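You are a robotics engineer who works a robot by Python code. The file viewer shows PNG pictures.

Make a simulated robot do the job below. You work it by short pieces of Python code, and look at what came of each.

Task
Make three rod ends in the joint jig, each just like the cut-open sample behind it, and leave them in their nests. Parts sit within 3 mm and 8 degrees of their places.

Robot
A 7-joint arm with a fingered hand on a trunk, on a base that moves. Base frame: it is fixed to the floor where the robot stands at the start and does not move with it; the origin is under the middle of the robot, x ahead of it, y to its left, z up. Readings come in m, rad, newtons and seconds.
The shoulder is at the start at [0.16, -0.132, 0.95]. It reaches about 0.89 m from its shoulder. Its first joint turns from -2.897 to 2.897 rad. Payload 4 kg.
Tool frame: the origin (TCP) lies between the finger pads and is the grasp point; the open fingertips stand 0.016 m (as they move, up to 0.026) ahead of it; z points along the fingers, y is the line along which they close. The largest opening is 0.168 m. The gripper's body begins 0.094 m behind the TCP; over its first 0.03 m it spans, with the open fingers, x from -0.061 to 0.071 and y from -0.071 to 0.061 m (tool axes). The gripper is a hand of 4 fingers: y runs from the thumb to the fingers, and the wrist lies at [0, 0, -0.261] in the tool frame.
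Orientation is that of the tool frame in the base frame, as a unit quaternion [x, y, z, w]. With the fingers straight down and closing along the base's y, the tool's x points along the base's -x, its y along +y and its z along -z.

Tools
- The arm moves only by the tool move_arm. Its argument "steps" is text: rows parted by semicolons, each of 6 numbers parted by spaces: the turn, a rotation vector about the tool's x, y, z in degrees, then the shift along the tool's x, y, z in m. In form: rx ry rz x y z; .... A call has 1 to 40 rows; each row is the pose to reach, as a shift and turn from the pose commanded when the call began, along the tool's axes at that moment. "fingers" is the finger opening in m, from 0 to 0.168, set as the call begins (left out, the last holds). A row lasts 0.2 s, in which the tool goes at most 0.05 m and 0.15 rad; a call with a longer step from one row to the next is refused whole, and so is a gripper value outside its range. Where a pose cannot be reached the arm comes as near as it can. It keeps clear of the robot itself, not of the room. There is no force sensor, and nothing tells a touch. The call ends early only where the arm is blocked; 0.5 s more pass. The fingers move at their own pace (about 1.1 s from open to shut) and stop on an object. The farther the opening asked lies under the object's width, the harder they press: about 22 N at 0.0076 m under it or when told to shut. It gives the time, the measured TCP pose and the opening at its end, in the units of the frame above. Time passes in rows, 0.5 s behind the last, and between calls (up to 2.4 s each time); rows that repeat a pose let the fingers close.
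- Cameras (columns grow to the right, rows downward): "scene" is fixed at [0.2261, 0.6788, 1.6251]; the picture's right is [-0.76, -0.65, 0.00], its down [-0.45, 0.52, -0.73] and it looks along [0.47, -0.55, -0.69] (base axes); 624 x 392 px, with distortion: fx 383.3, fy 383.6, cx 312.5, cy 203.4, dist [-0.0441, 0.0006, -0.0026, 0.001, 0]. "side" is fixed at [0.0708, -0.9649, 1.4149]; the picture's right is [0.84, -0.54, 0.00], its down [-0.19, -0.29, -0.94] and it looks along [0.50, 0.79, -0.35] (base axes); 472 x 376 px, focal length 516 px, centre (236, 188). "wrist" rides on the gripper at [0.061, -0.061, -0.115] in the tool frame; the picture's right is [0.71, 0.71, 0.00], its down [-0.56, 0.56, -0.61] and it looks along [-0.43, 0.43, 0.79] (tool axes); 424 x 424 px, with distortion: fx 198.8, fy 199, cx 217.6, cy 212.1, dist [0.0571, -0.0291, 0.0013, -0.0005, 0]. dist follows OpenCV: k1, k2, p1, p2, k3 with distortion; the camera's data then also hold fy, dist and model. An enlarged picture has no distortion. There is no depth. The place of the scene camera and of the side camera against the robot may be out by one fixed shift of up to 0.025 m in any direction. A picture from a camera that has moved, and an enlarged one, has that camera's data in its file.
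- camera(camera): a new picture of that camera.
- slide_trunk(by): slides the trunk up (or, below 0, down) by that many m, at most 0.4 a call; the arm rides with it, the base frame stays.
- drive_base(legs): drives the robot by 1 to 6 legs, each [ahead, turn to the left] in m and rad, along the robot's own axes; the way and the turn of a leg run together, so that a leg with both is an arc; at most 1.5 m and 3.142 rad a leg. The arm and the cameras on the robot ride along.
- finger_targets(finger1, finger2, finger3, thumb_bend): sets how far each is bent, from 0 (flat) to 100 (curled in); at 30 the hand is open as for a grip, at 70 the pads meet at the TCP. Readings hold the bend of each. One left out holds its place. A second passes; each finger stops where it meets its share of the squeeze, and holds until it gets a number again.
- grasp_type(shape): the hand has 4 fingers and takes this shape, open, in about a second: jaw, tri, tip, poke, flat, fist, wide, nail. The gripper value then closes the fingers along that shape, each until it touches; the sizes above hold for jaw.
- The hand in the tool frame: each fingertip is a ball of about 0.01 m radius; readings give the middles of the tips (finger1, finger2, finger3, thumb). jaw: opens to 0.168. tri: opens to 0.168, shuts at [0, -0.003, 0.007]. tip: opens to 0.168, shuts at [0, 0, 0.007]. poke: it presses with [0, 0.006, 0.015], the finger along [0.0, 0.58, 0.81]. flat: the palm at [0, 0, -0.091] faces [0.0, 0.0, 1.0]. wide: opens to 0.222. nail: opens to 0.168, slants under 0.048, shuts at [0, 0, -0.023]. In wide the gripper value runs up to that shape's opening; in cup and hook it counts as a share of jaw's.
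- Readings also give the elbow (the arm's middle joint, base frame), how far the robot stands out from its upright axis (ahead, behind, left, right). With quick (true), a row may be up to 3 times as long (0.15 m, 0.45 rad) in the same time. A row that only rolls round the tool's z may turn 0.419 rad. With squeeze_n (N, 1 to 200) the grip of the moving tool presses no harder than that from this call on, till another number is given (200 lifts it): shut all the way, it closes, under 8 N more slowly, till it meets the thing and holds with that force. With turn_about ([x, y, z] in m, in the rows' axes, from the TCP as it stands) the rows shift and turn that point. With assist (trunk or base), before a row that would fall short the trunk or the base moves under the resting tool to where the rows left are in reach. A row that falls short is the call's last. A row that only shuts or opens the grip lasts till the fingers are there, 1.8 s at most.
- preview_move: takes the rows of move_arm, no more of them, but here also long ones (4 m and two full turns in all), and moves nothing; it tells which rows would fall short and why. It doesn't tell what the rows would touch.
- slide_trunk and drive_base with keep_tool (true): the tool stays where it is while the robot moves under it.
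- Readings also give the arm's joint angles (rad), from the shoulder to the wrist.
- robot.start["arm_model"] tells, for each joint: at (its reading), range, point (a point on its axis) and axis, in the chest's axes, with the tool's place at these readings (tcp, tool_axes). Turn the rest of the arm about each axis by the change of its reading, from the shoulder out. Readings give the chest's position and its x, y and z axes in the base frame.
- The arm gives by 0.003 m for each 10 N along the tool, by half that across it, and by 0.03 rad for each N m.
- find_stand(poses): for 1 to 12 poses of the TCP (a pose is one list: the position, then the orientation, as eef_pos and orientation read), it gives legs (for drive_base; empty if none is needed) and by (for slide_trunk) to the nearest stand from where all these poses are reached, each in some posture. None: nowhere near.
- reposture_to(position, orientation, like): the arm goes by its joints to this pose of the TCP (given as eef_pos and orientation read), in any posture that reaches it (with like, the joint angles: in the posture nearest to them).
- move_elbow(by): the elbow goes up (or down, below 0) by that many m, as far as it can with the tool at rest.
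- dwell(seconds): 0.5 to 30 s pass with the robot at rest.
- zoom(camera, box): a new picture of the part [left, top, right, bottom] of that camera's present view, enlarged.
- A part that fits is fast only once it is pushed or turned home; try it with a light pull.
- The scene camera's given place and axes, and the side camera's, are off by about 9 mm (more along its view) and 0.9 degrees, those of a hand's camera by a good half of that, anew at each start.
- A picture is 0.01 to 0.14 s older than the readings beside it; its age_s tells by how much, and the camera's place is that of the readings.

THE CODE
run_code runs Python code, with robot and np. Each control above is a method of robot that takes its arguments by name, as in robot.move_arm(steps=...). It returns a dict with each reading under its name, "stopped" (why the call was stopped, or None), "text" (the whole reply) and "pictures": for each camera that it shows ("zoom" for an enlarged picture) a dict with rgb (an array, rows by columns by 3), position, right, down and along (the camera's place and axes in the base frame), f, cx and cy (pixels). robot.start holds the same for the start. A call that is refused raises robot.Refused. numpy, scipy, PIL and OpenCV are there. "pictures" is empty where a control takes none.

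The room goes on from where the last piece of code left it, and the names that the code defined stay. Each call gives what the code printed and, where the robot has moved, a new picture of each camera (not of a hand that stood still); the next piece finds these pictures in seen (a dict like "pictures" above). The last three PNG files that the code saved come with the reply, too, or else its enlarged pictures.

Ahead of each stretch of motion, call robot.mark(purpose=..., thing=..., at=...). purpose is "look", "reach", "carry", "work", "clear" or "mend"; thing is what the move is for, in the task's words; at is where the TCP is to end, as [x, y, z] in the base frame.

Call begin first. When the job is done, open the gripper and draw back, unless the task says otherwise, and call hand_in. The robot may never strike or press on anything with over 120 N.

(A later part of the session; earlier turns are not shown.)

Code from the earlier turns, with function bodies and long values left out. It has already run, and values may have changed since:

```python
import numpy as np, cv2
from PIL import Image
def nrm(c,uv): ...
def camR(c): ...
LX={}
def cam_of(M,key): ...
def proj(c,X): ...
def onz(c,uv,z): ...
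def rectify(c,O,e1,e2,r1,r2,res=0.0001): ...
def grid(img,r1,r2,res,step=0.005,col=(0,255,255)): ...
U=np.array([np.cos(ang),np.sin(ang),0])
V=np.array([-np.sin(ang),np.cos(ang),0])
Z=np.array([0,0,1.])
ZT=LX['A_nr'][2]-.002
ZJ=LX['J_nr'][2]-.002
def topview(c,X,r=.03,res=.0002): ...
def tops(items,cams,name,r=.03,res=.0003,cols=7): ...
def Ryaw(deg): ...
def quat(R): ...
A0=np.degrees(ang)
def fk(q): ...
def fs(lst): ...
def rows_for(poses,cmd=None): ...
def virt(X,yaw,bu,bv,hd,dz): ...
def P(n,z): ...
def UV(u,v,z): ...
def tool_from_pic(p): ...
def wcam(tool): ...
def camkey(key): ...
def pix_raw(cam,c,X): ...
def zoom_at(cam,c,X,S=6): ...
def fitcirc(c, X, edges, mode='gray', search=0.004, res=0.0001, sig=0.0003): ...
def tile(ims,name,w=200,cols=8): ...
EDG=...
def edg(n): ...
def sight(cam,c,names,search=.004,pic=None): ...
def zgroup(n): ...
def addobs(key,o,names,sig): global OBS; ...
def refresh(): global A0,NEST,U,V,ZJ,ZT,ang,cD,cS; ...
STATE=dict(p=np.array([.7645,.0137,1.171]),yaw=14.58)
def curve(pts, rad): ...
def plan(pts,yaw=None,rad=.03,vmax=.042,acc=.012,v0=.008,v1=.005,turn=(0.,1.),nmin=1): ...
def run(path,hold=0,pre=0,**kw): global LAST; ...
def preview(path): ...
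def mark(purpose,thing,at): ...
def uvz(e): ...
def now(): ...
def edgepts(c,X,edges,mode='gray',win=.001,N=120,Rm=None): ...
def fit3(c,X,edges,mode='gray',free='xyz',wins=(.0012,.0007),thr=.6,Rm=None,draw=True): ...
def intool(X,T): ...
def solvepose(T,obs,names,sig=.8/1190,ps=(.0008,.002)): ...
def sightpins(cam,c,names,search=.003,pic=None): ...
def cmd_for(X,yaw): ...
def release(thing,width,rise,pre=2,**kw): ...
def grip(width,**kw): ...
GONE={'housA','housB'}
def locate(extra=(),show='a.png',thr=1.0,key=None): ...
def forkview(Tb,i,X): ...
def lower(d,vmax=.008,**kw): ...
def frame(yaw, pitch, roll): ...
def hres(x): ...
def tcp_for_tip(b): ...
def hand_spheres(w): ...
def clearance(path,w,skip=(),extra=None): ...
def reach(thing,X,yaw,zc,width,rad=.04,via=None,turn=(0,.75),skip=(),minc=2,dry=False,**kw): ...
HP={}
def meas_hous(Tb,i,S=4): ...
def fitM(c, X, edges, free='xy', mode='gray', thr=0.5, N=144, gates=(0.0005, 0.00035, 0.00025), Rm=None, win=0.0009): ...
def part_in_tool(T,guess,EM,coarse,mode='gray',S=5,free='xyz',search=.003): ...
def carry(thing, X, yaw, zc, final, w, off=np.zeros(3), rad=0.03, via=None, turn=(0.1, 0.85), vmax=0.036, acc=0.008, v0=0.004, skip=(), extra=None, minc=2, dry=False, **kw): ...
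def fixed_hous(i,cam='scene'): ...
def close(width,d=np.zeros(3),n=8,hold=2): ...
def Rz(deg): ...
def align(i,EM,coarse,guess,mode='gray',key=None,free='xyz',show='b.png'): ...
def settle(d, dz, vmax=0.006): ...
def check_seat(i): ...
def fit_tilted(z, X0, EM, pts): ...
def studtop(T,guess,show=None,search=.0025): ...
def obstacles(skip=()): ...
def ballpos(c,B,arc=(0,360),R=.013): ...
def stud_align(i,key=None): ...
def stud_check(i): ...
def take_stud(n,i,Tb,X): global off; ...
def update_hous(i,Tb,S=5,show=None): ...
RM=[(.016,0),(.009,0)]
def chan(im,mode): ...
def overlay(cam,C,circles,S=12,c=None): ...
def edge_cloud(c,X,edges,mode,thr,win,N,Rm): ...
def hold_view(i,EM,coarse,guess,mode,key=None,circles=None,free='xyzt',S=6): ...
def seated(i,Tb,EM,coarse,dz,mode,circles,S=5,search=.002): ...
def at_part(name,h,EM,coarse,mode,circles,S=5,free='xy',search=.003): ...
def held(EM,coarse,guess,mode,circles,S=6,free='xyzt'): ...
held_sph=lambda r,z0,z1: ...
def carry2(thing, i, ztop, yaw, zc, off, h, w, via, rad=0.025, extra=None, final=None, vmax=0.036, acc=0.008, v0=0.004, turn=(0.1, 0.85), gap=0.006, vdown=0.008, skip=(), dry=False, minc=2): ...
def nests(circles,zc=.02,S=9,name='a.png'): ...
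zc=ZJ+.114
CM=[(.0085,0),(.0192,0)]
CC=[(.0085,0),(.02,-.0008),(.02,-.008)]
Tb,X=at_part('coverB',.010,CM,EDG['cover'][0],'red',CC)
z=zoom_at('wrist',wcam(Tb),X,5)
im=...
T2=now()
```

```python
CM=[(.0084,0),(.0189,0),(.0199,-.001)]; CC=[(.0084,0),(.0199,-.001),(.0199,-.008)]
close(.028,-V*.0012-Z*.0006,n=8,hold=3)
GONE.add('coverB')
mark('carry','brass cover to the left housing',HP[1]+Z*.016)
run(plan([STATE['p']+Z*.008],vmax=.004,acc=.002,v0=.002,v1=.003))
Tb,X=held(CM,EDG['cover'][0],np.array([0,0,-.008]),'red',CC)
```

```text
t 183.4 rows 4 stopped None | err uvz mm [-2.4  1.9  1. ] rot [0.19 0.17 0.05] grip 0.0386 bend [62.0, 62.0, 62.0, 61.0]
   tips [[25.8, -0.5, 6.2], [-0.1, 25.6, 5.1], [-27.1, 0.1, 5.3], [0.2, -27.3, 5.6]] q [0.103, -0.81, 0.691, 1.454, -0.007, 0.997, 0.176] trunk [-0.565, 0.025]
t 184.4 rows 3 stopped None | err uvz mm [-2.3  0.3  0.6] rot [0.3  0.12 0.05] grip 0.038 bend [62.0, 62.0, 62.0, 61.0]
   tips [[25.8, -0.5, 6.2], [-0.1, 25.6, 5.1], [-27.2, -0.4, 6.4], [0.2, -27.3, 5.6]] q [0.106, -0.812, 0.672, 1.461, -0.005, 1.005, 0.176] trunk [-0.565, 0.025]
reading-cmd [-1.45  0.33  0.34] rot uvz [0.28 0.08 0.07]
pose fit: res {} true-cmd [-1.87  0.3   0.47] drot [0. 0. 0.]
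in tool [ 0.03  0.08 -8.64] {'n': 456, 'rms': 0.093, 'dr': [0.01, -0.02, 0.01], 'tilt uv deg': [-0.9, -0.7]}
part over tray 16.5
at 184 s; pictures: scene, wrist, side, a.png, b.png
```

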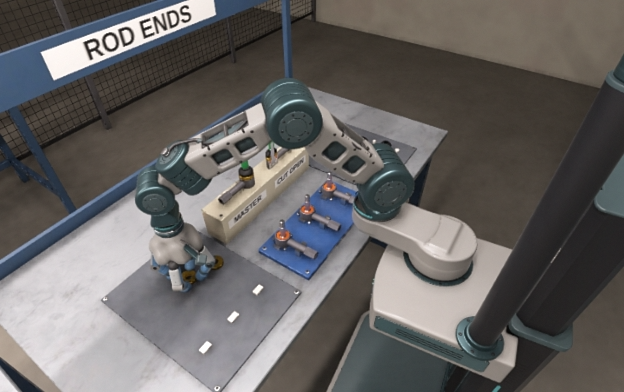

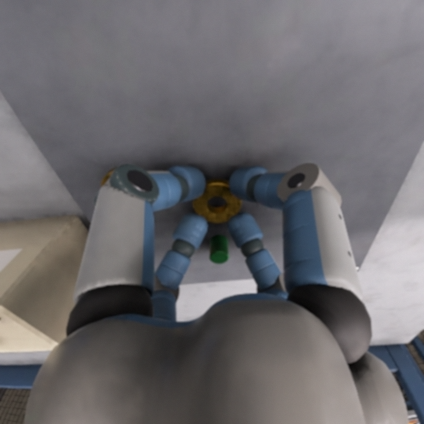

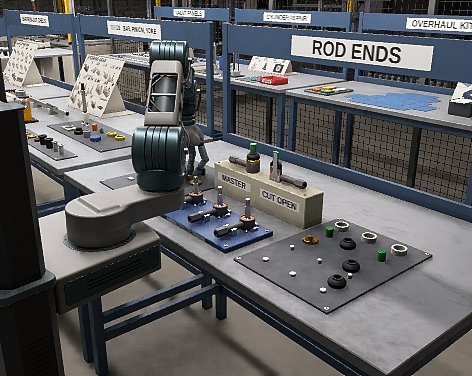

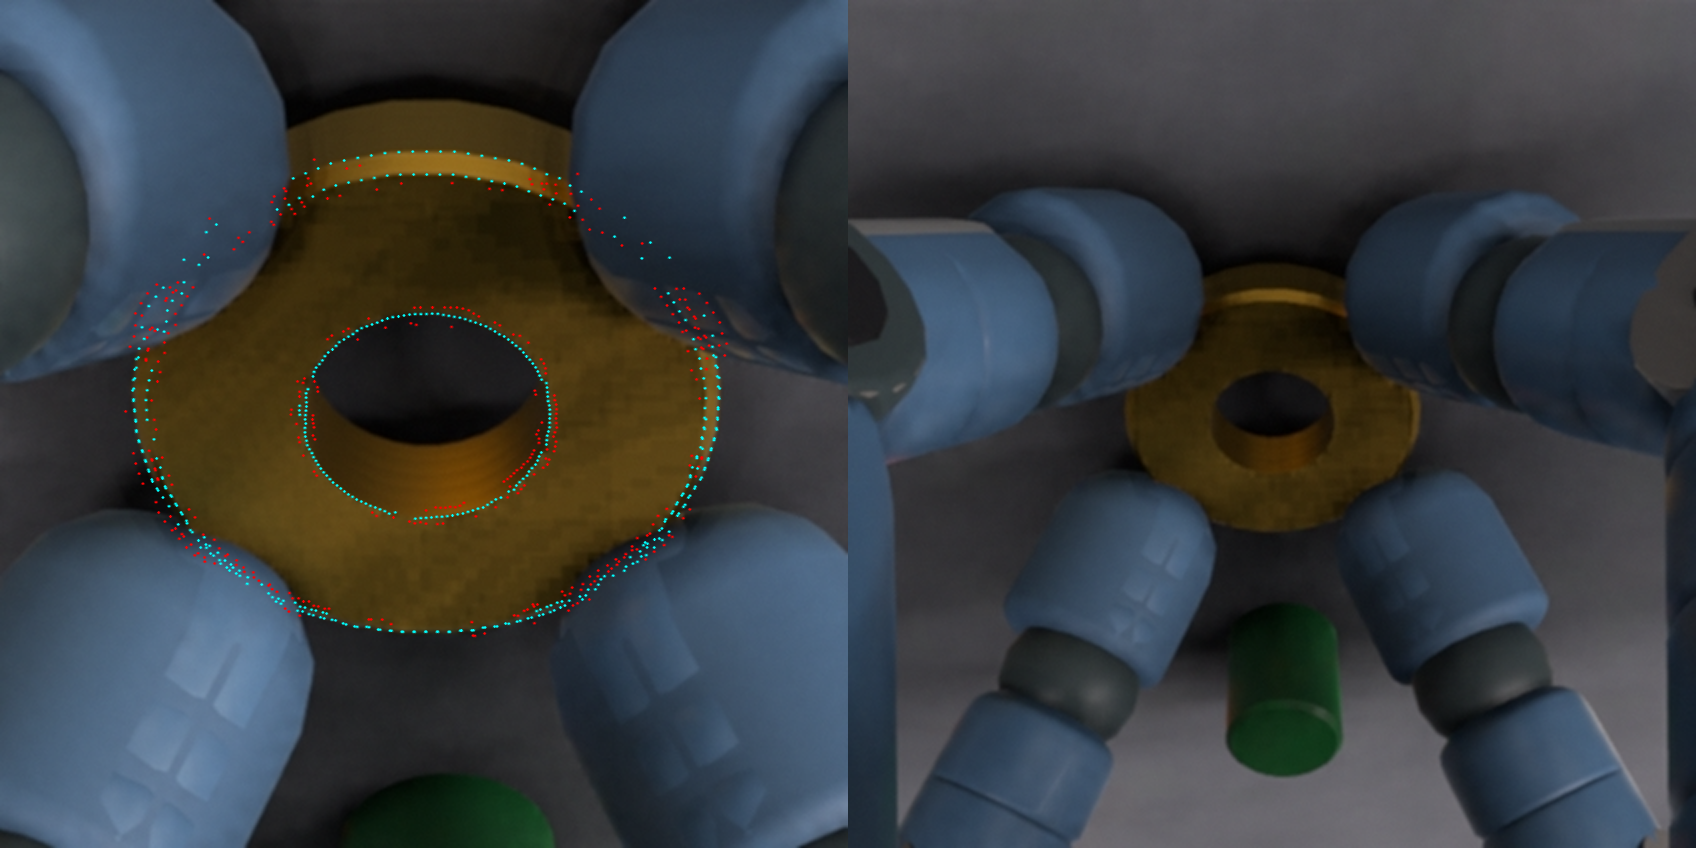

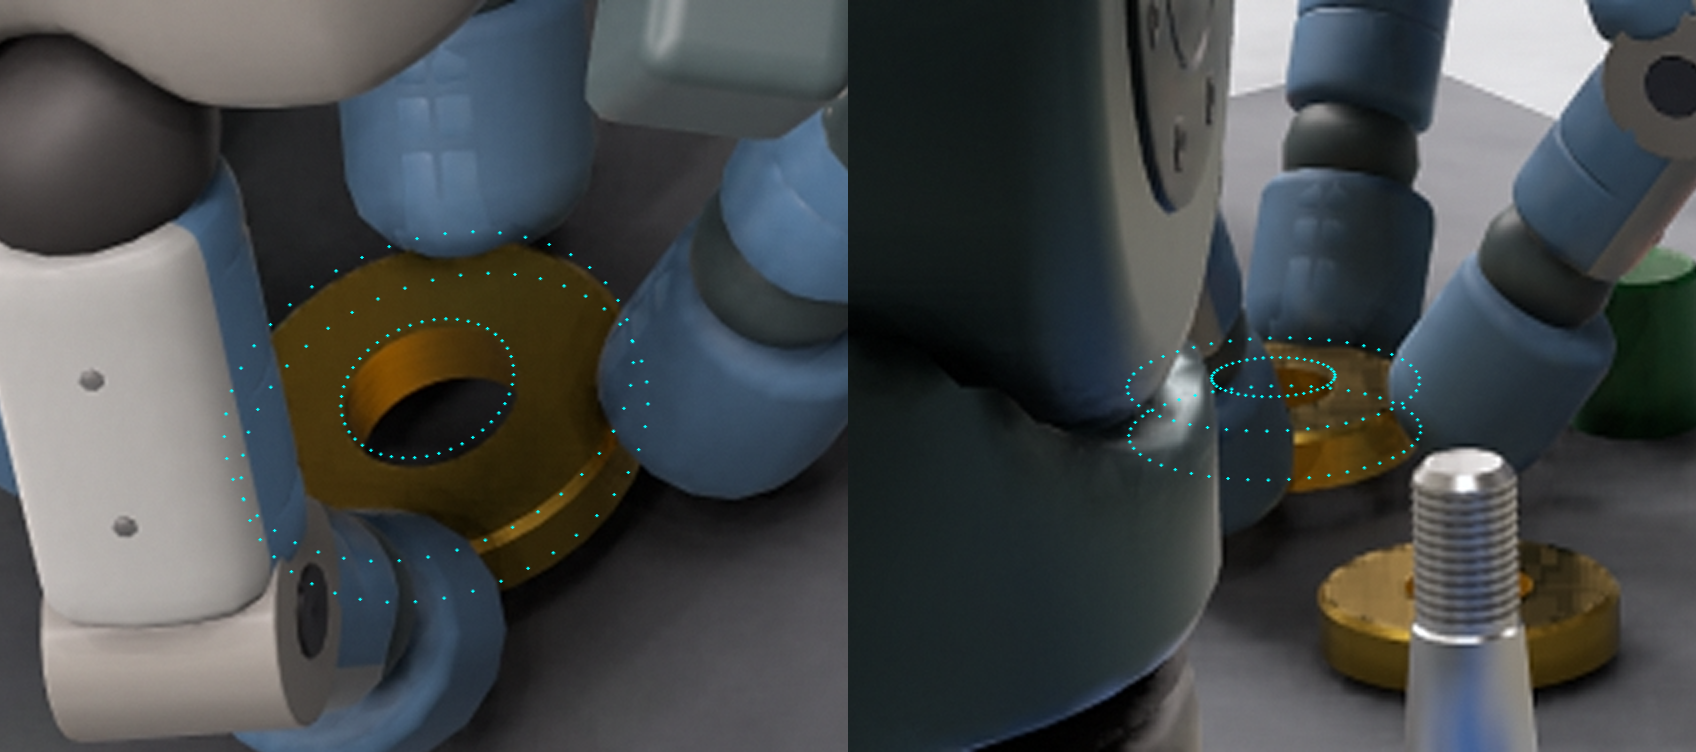

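```python
import time
for k in range(2):
    r=robot.camera(camera='wrist'); print({a:r[a] for a in r if a in('t','grip_width','fingertips')})
    T=now(); X_,im=part_in_tool(T,X-Tb[0],CM,EDG['cover'][0],'red',S=6,free='xyzt',search=.002)
print(r['text'][:600])
```

```text
{}
reading-cmd [-1.45  0.33  0.34] rot uvz [0.28 0.08 0.07]
in tool [-0.05  0.11 -8.46] {'n': 454, 'rms': 0.086, 'dr': [0.01, -0.02, 0.01], 'tilt uv deg': [-0.9, -0.6]}
{}
reading-cmd [-1.45  0.33  0.34] rot uvz [0.28 0.08 0.07]
in tool [-0.06  0.12 -8.45] {'n': 468, 'rms': 0.089, 'dr': [0.01, -0.02, 0.01], 'tilt uv deg': [-0.9, -0.6]}
taken
at 184 s; pictures: 1421_zoom.png, 1424_zoom.png
```

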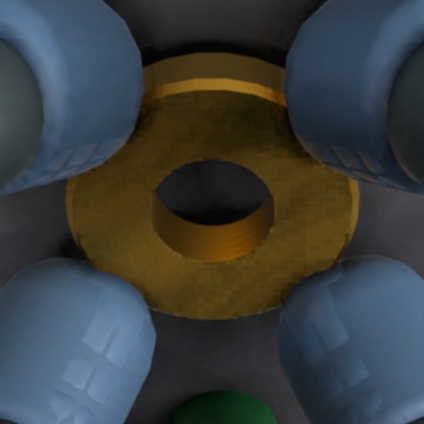

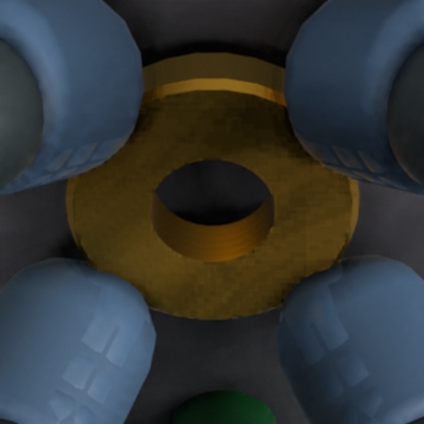

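```python
off=X_-T[0]
run(plan([STATE['p']+Z*.010],vmax=.003,acc=.002,v0=.002,v1=.003))
Tb,X=held(CM,EDG['cover'][0],off,'red',CC)
```

```text
t 185.6 rows 4 stopped None | err uvz mm [-2.   1.6  0.2] rot [0.3  0.12 0.05] grip 0.038 bend [62.0, 62.0, 62.0, 61.0]
   tips [[25.8, -0.5, 6.2], [-0.1, 25.6, 5.1], [-27.2, -0.4, 6.4], [0.2, -27.3, 5.6]] q [0.099, -0.805, 0.658, 1.449, -0.007, 1.031, 0.175] trunk [-0.565, 0.025]
reading-cmd [-1.24  1.63 -0.03] rot uvz [0.28 0.06 0.08]
pose fit: res {} true-cmd [-1.63  1.59  0.09] drot [0. 0. 0.]
in tool [-0.05  2.28 -6.8 ] {'n': 230, 'rms': 0.134, 'dr': [-0.02, -0.03, 0.04], 'tilt uv deg': [1.9, 1.8]}
part over tray 28.0
at 186 s; pictures: scene, wrist, side, a.png, b.png
```

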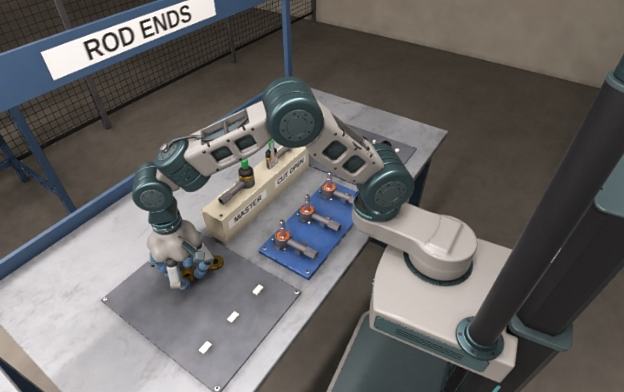

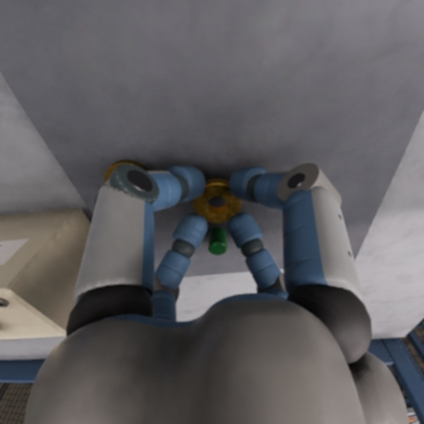

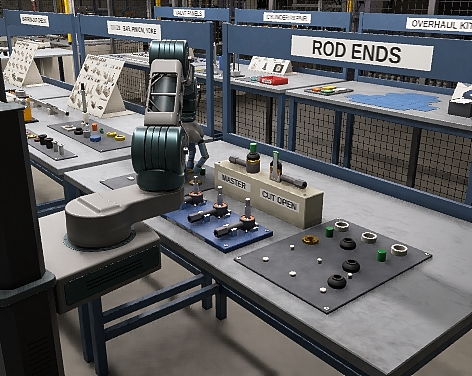

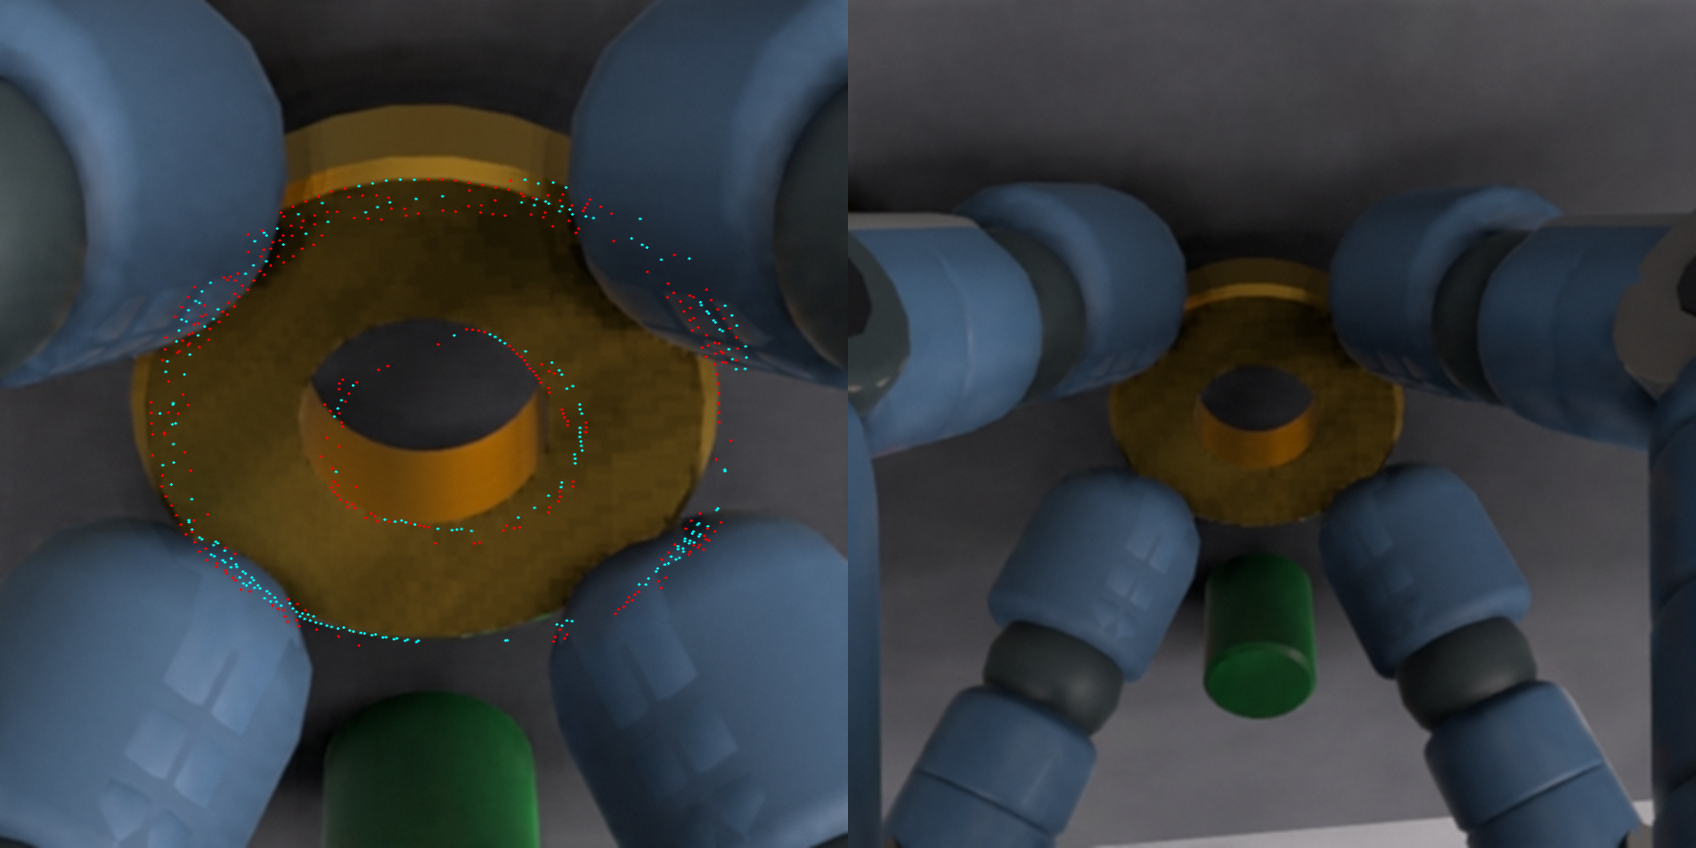

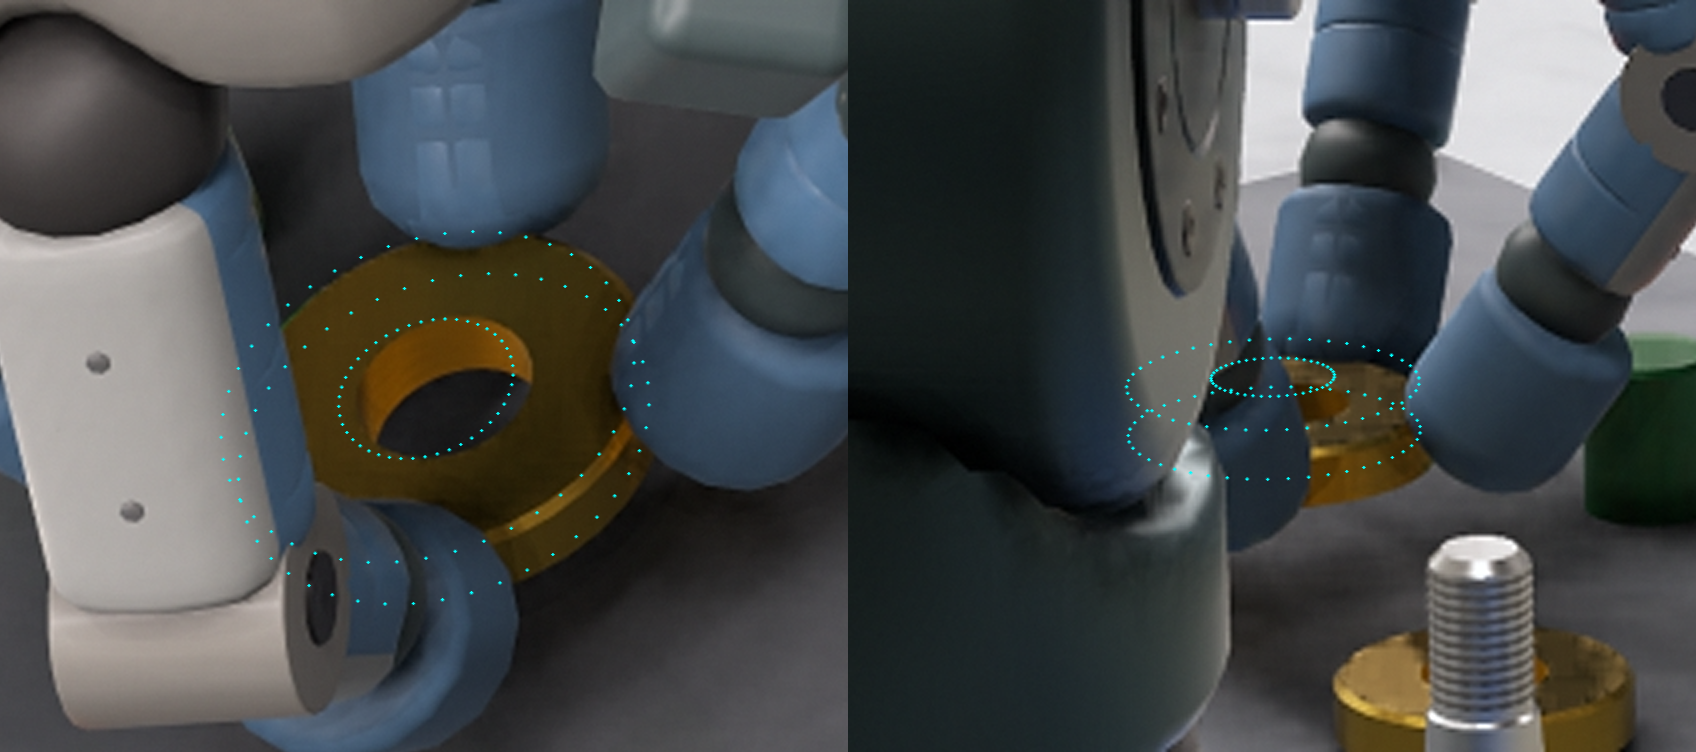

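```python
def part_in_tool(T,guess,EM,coarse,mode='gray',S=5,free='xyz',search=.003):
    z=zoom_at('wrist',wcam(T),T[0]+guess,S); starts=[T[0]+guess]
    for sg in(1,-1):
        try: starts.append(fitcirc(z,T[0]+guess,[(r,s*sg) for r,s in coarse],mode,search=search)[0])
        except Exception: pass
    sols=[]
    for X0 in starts:
        try: sols.append(fitM(z,X0,EM,free,mode,gates=(.0008,.0005,.00035,.00025)))
        except Exception: pass
    X,inf,im=max(sols,key=lambda s:s[1]['n']*(.2-min(s[1]['rms'],.19))); print('in tool',intool(X,T),inf); return X,im
T=now(); X_,im=part_in_tool(T,off,CM,EDG['cover'][0],'red',S=6,free='xyzt',search=.002); Image.fromarray(im).save('a.png')
```

```text
reading-cmd [-1.24  1.63 -0.03] rot uvz [0.28 0.06 0.08]
in tool [-0.08  0.1  -8.44] {'n': 462, 'rms': 0.098, 'dr': [0.05, -0.02, 0.0], 'tilt uv deg': [-0.9, -0.7]}
at 186 s; pictures: a.png
```

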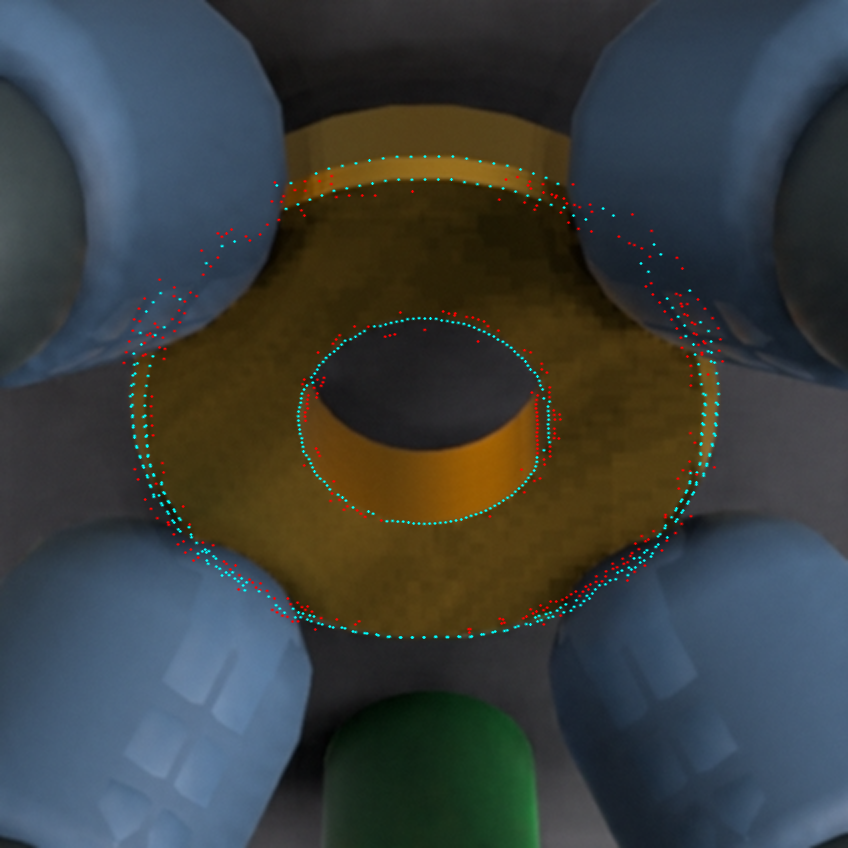

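```python
off=X_-T[0]
carry2('brass cover to the left housing',1,.038,A0-45,ZJ+.119,off,.010,.036,[UV(.775,.27,ZJ+.119)],rad=.035,extra=held_sph(.017,.011,.016),final=HP[1]+Z*.016,vmax=.030,acc=.006,gap=.007)
Tb,X=hold_view(1,CM,EDG['cover'][0],off,'red',circles=CC)
```

```text
clearance [('nest1top', 8.1), ('capA', 18.9), ('coverA', 25.5)] 15 5 every row is in reach
t 190.0 rows 20 stopped None | err uvz mm [-1.6  0.2 -0.1] rot [0.07 0.22 0.01] grip 0.029 bend [64.0, 65.0, 64.0, 63.0]
   tips [[21.2, 0.2, 5.7], [0.3, 21.6, 5.0], [-21.6, -0.4, 5.8], [0.4, -22.8, 5.6]] q [0.565, -1.208, -0.014, 2.236, -0.005, 0.923, -0.014] trunk [-0.565, 0.025]
reading-cmd [-0.62  0.79  0.16] rot uvz [0.12 0.21 0.06]
pose fit: res {'A_fl': 0.3, 'A_nr': 0.2, 'J_nl': 0.5, 'p1a': 0.3, 'p2a': 0.6, 'p3a': 0.2} true-cmd [-1.2   0.04 -0.21] drot [-0.06 -0.   -0.  ]
in tool [-2.51 -1.85 -7.87] {'n': 169, 'rms': 0.122, 'dr': [-0.0, 0.01, -0.01], 'tilt uv deg': [-0.4, -1.7]}
housing now vs known [0.08 0.34 0.  ] {'n': 189, 'rms': 0.134, 'dr': [-0.05, 0.0, 0.05, 0.03]}
part vs known housing [-2.63 -2.41 38.06]
at 190 s; pictures: scene, wrist, side, a.png, b.png
```

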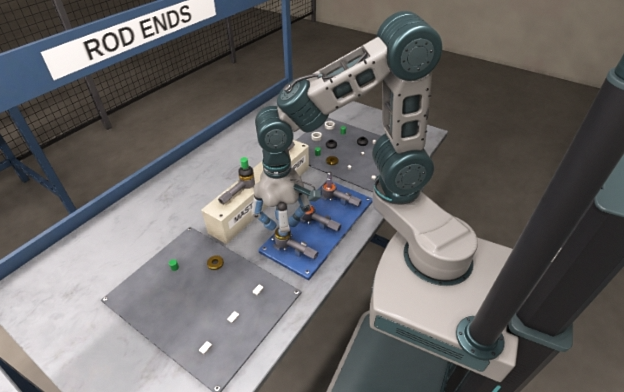

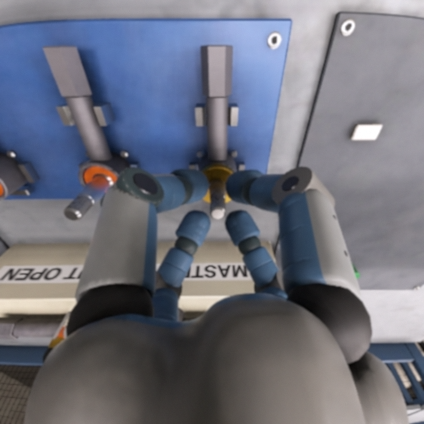

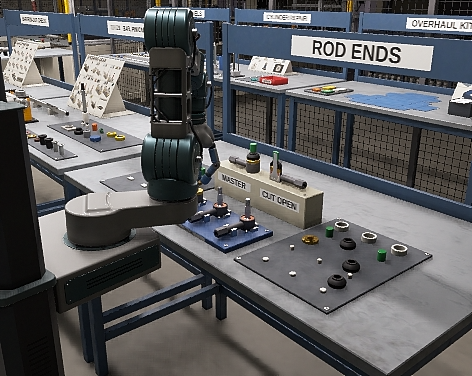

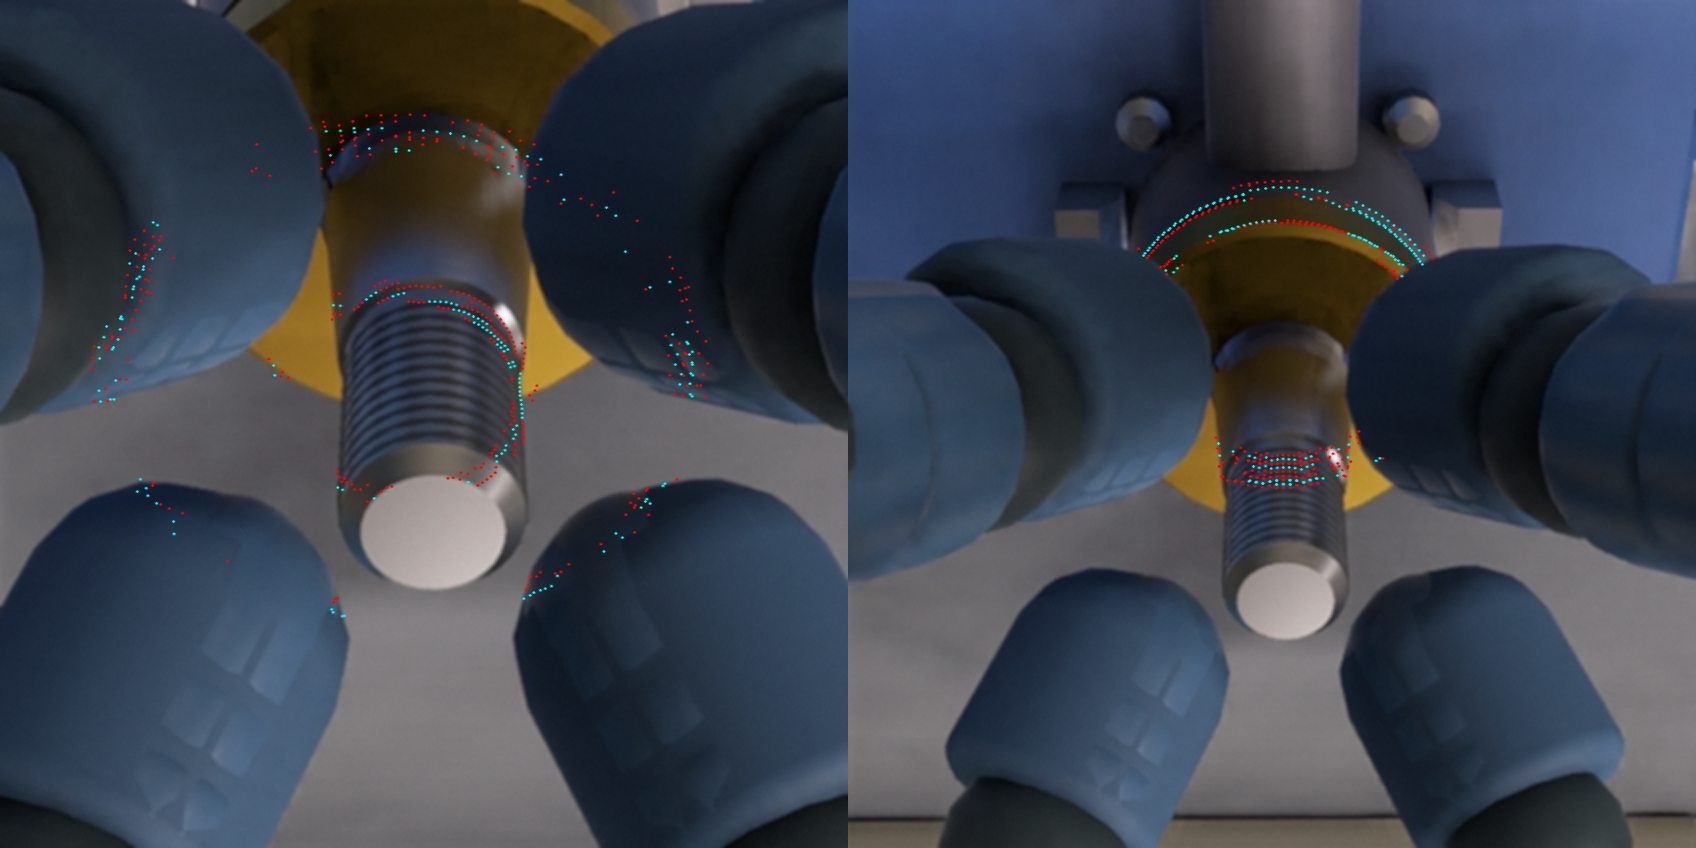

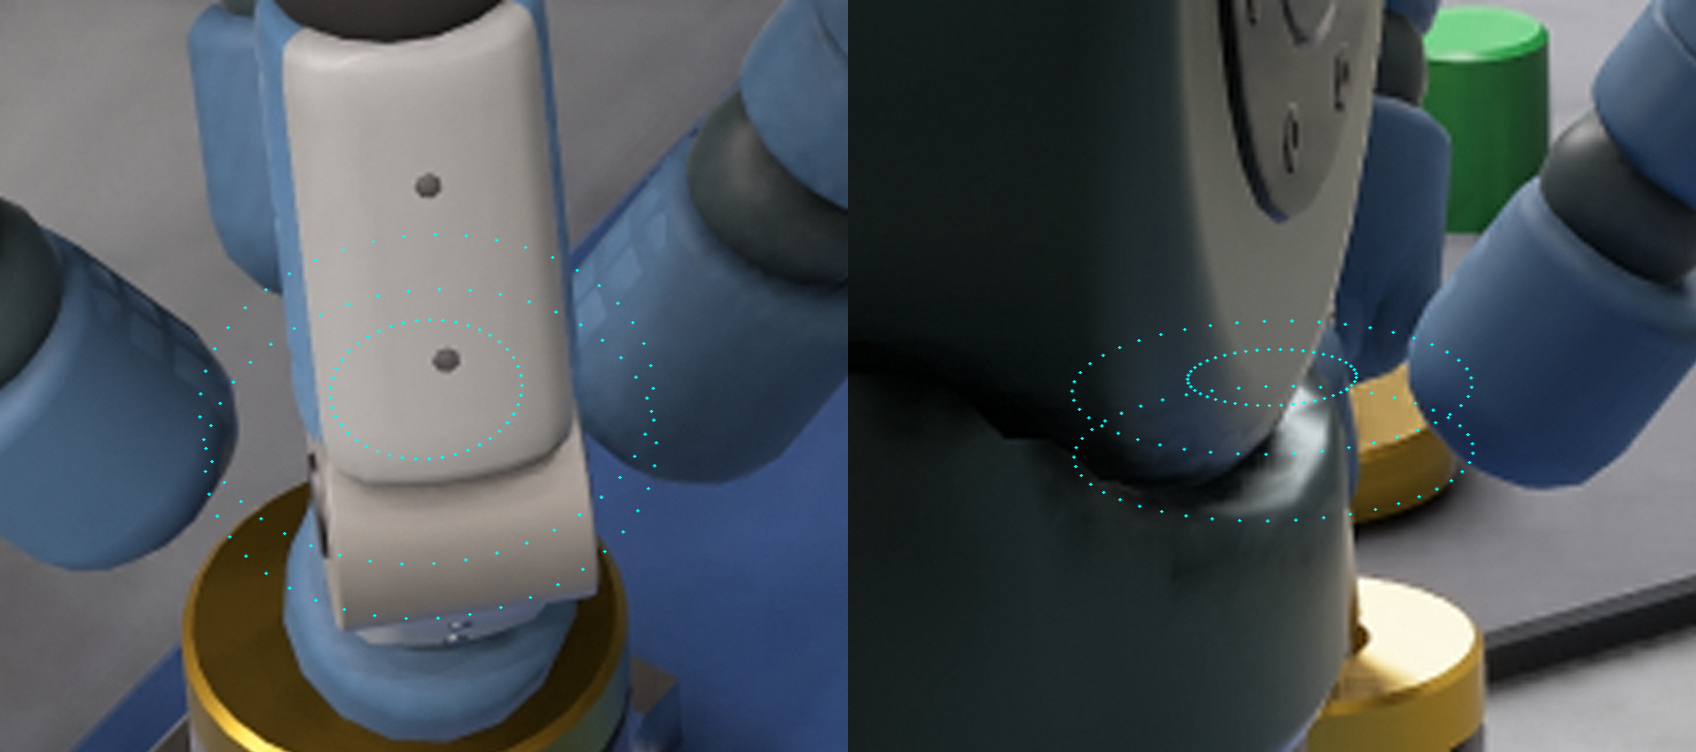

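```python
def seated(i,Tb,EM,dz,mode,circles,S=5,free='xyzt'):
    z=zoom_at('wrist',wcam(Tb),HP[i]+Z*dz,S); sols=[]
    for d in(0,.001,.002):
        try: sols.append(fitM(z,HP[i]+Z*(dz+d),EM,free,mode,gates=(.0008,.0005,.00035,.00025)))
        except Exception as ex: pass
    X,inf,im=max(sols,key=lambda s:s[1]['n']*(.2-min(s[1]['rms'],.19))); print('part vs housing',uvz(X-HP[i]),inf)
    Image.fromarray(np.hstack([im,cv2.resize(z['rgb'],None,fx=2,fy=2,interpolation=cv2.INTER_CUBIC)])).save('a.png')
    C=HP[i]+Z*dz
    Image.fromarray(np.hstack([overlay('scene',C,circles,14)[:752,200:1048],overlay('side',C,circles,14)[:,48:896]])).save('b.png')
    return X
X=seated(1,Tb,CM,.008,'red',CC)
S_,im=studtop(Tb,HP[1]+Z*.05-Tb[0]); print('stud top vs housing',uvz(S_-HP[1]))
```

```text
part vs housing [ 0.12 -0.04  8.76] {'n': 257, 'rms': 0.11, 'dr': [0.06, -0.0, -0.02], 'tilt uv deg': [0.7, -0.2]}
stud top in tool [-0.55  0.66  4.07] {'n': 79, 'rms': 0.106, 'dr': [0.07]}
stud top vs housing [-0.66  0.1  50.  ]
at 190 s; pictures: a.png, b.png
```

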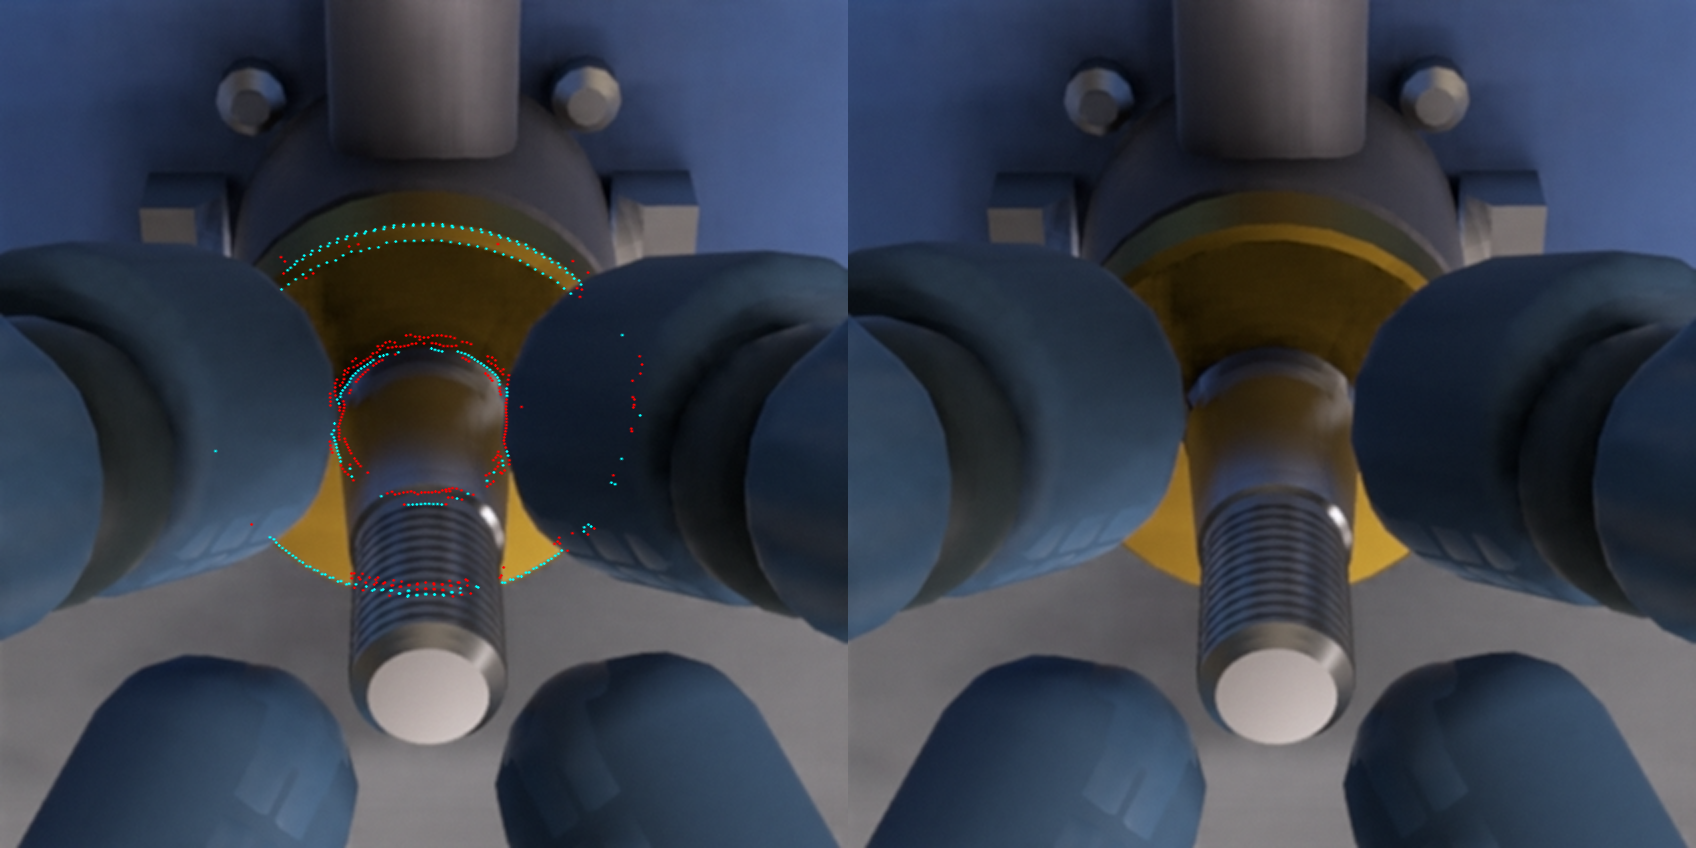

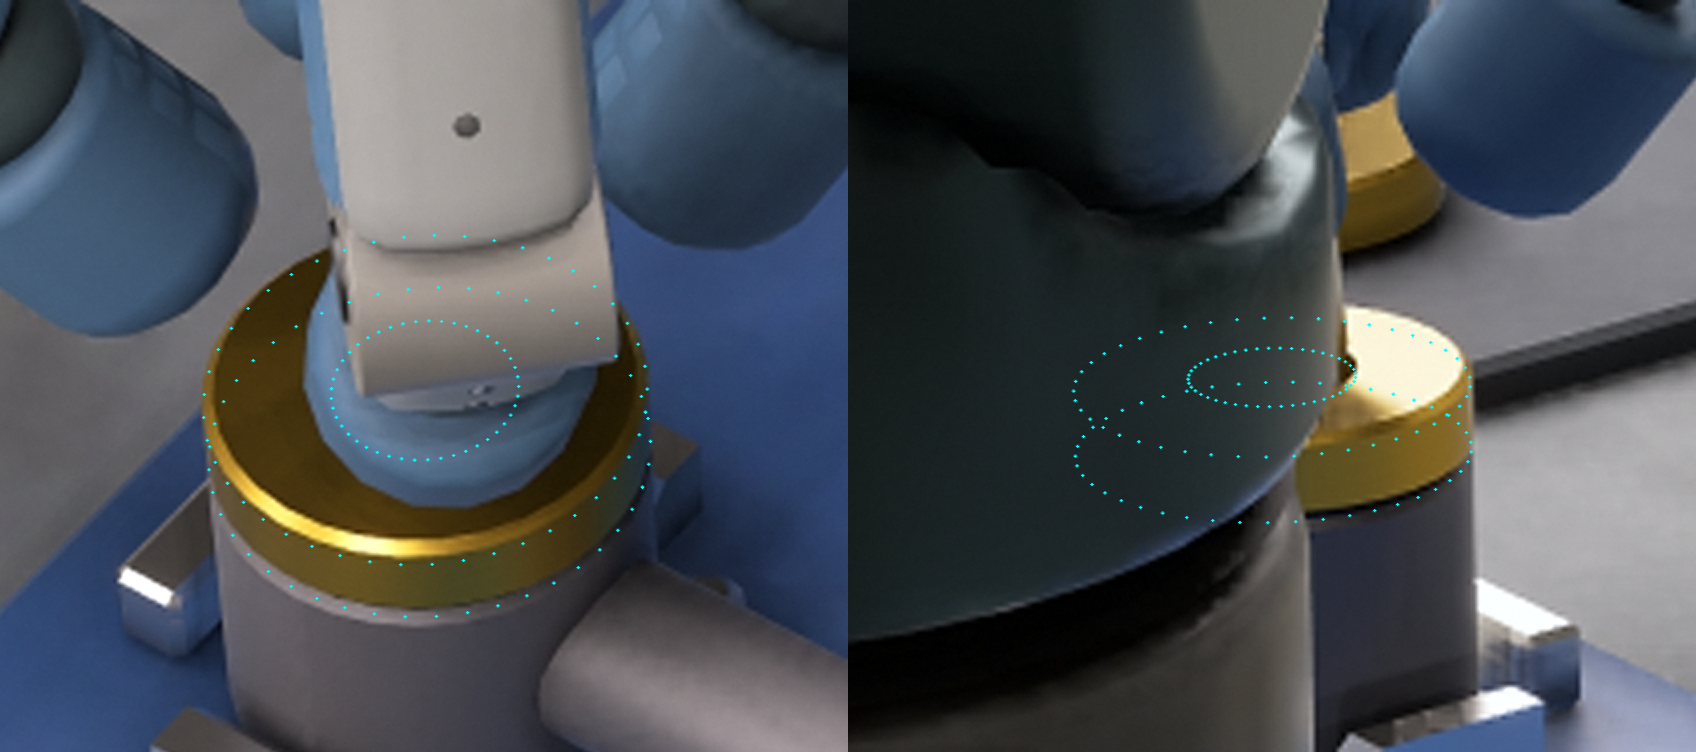

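```python
su,sv=(LX['S_l']+LX['S_r'])@U/2,(LX['S_l']+LX['S_r'])@V/2; zb=LX['S_l'][2]-.002
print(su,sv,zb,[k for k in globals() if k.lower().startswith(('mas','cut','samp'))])
ims=[]
for cam in('side','scene'):
    row=[]
    for dv in(.055,-.055):
        z=zoom_at(cam,camkey(cam),UV(su+.022,sv+dv,zb+.042),9); im=cv2.resize(z['rgb'],None,fx=2,fy=2,interpolation=cv2.INTER_CUBIC); h,w=im.shape[:2]
        row.append(im[h//2-370:h//2+370,w//2-280:w//2+280])
    z=zoom_at(cam,camkey(cam),HP[1]+Z*.012,9); im=cv2.resize(z['rgb'],None,fx=2,fy=2,interpolation=cv2.INTER_CUBIC); h,w=im.shape[:2]
    row.append(im[h//2-370:h//2+370,w//2-280:w//2+280]); ims.append(np.hstack(row))
Image.fromarray(np.vstack(ims)).save('a.png')
import glob,os; print([f for f in glob.glob('*.png') if not f[0].isdigit()])
```

```text
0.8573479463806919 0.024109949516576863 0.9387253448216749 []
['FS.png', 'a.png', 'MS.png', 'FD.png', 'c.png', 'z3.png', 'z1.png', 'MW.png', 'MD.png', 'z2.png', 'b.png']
at 190 s; pictures: a.png
```

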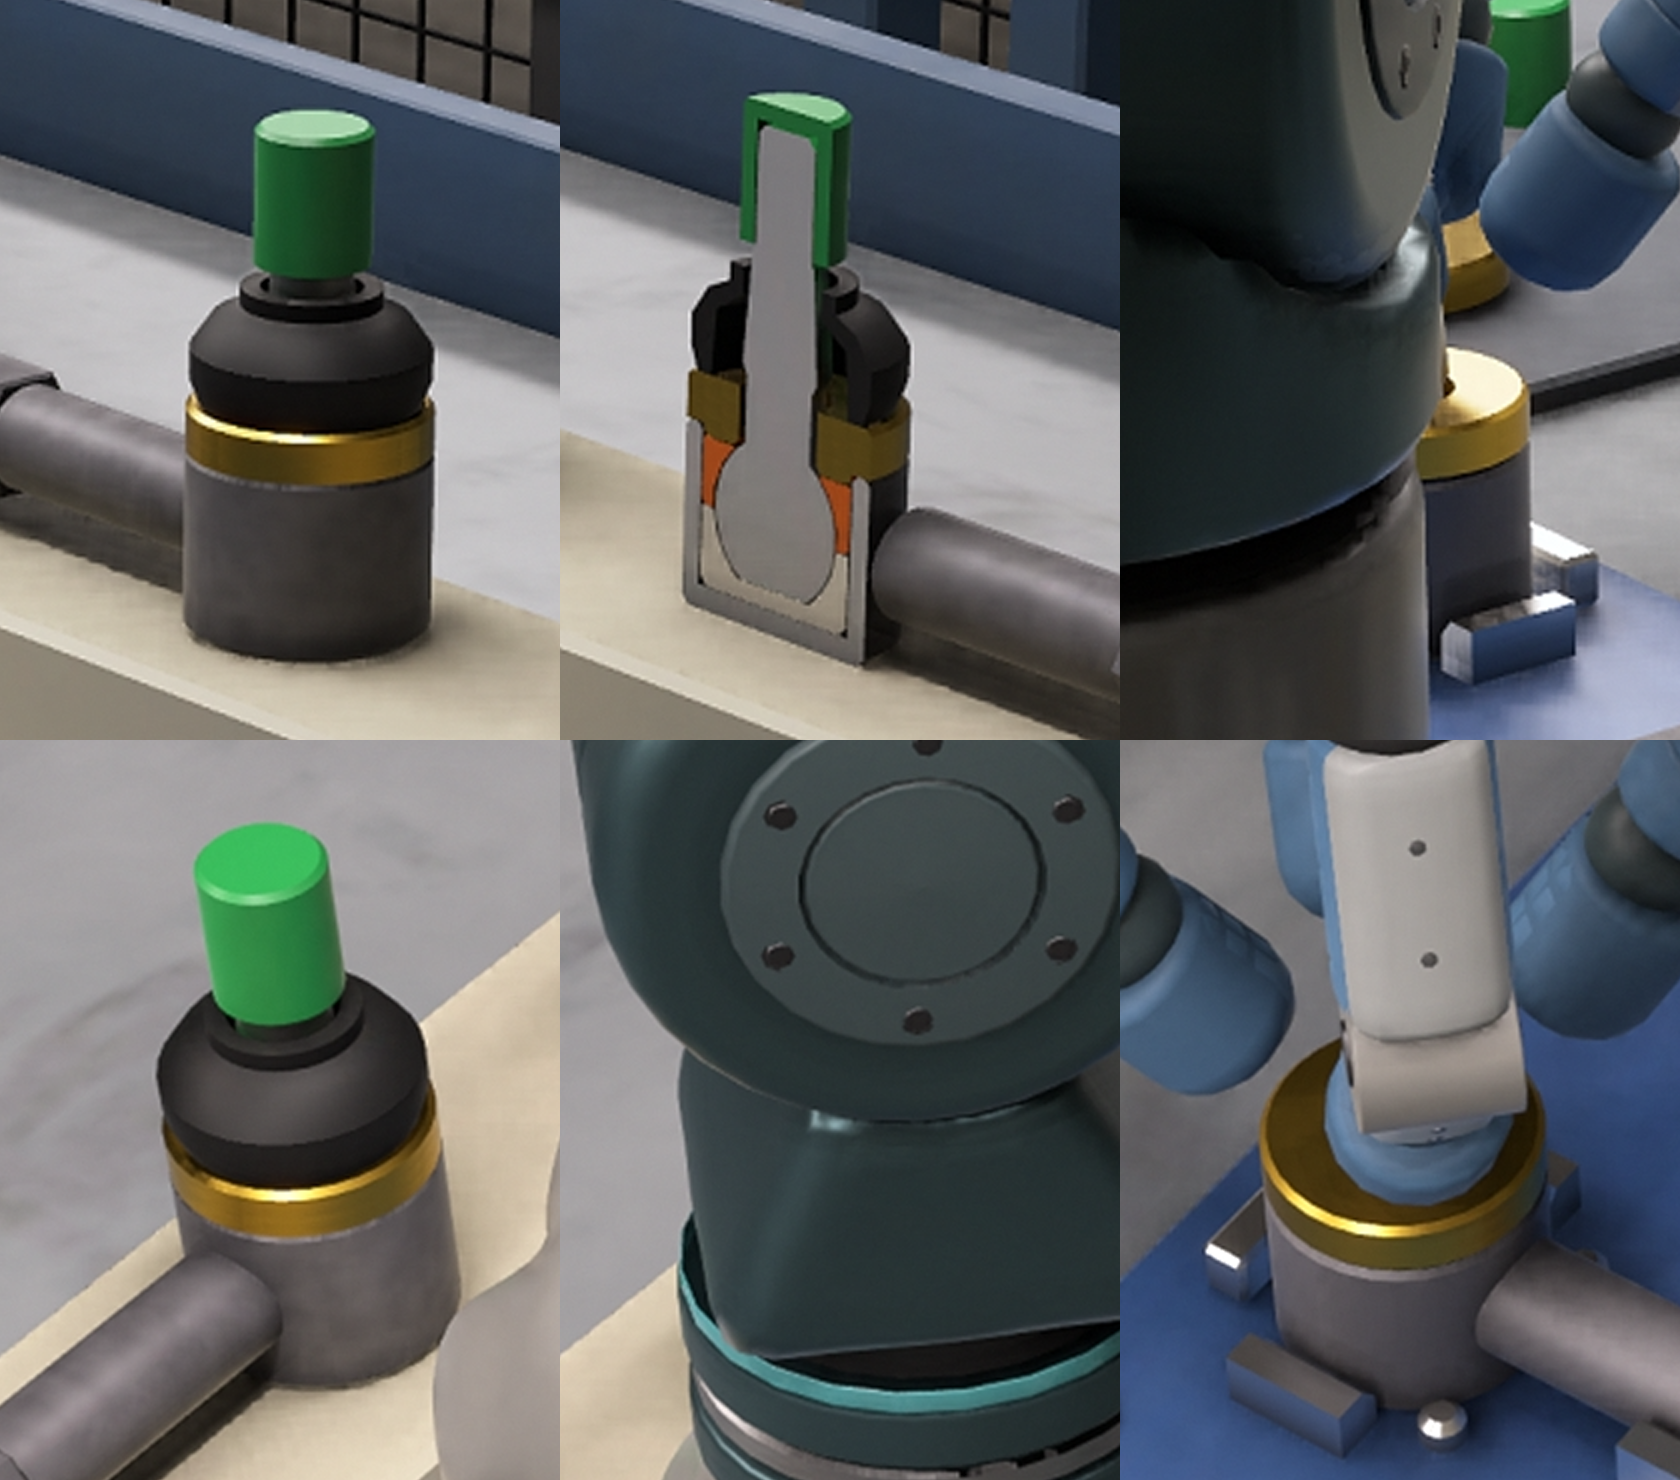

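```python
t=np.r_[STATE['p'][:2],HP[1][2]+.019]+V*.0004
mark('work','press the brass cover home on the left housing',t)
p0=STATE['p'].copy(); path=[(p0+(t-p0)*f,STATE['yaw']) for f in(.18,.42,.62,.74,.84,.93,1,1)]
run(path)
Tb=locate(show=None); print('TCP over rim',uvz(Tb[0]-HP[1]))
X=seated(1,Tb,CM,.008,'red',CC)
```

```text
t 191.9 rows 8 stopped None | err uvz mm [-1.8  0.4  5.4] rot [0.   0.   0.16] grip 0.0293 bend [64.0, 64.0, 64.0, 63.0]
   tips [[23.0, 0.3, 6.2], [-0.6, 22.7, 6.0], [-22.7, 0.0, 5.5], [0.4, -22.8, 5.6]] q [0.56, -1.206, 0.035, 2.274, 0.0, 0.833, -0.012] trunk [-0.565, 0.025]
reading-cmd [-1.32 -0.13  4.04] rot uvz [ 0.04 -0.02  0.06]
pose fit: res {'A_nr': 0.2, 'J_nl': 0.3, 'p1a': 0.5, 'p1b': 1.2, 'p2a': 0.2} true-cmd [-1.27  0.71  3.91] drot [ 0.   -0.02 -0.01]
TCP over rim [-0.19  0.51 22.91]
part vs housing [0.27 0.18 7.59] {'n': 313, 'rms': 0.1, 'dr': [-0.02, -0.04, 0.04], 'tilt uv deg': [-0.6, 0.3]}
at 192 s; pictures: scene, wrist, side, a.png, b.png
```

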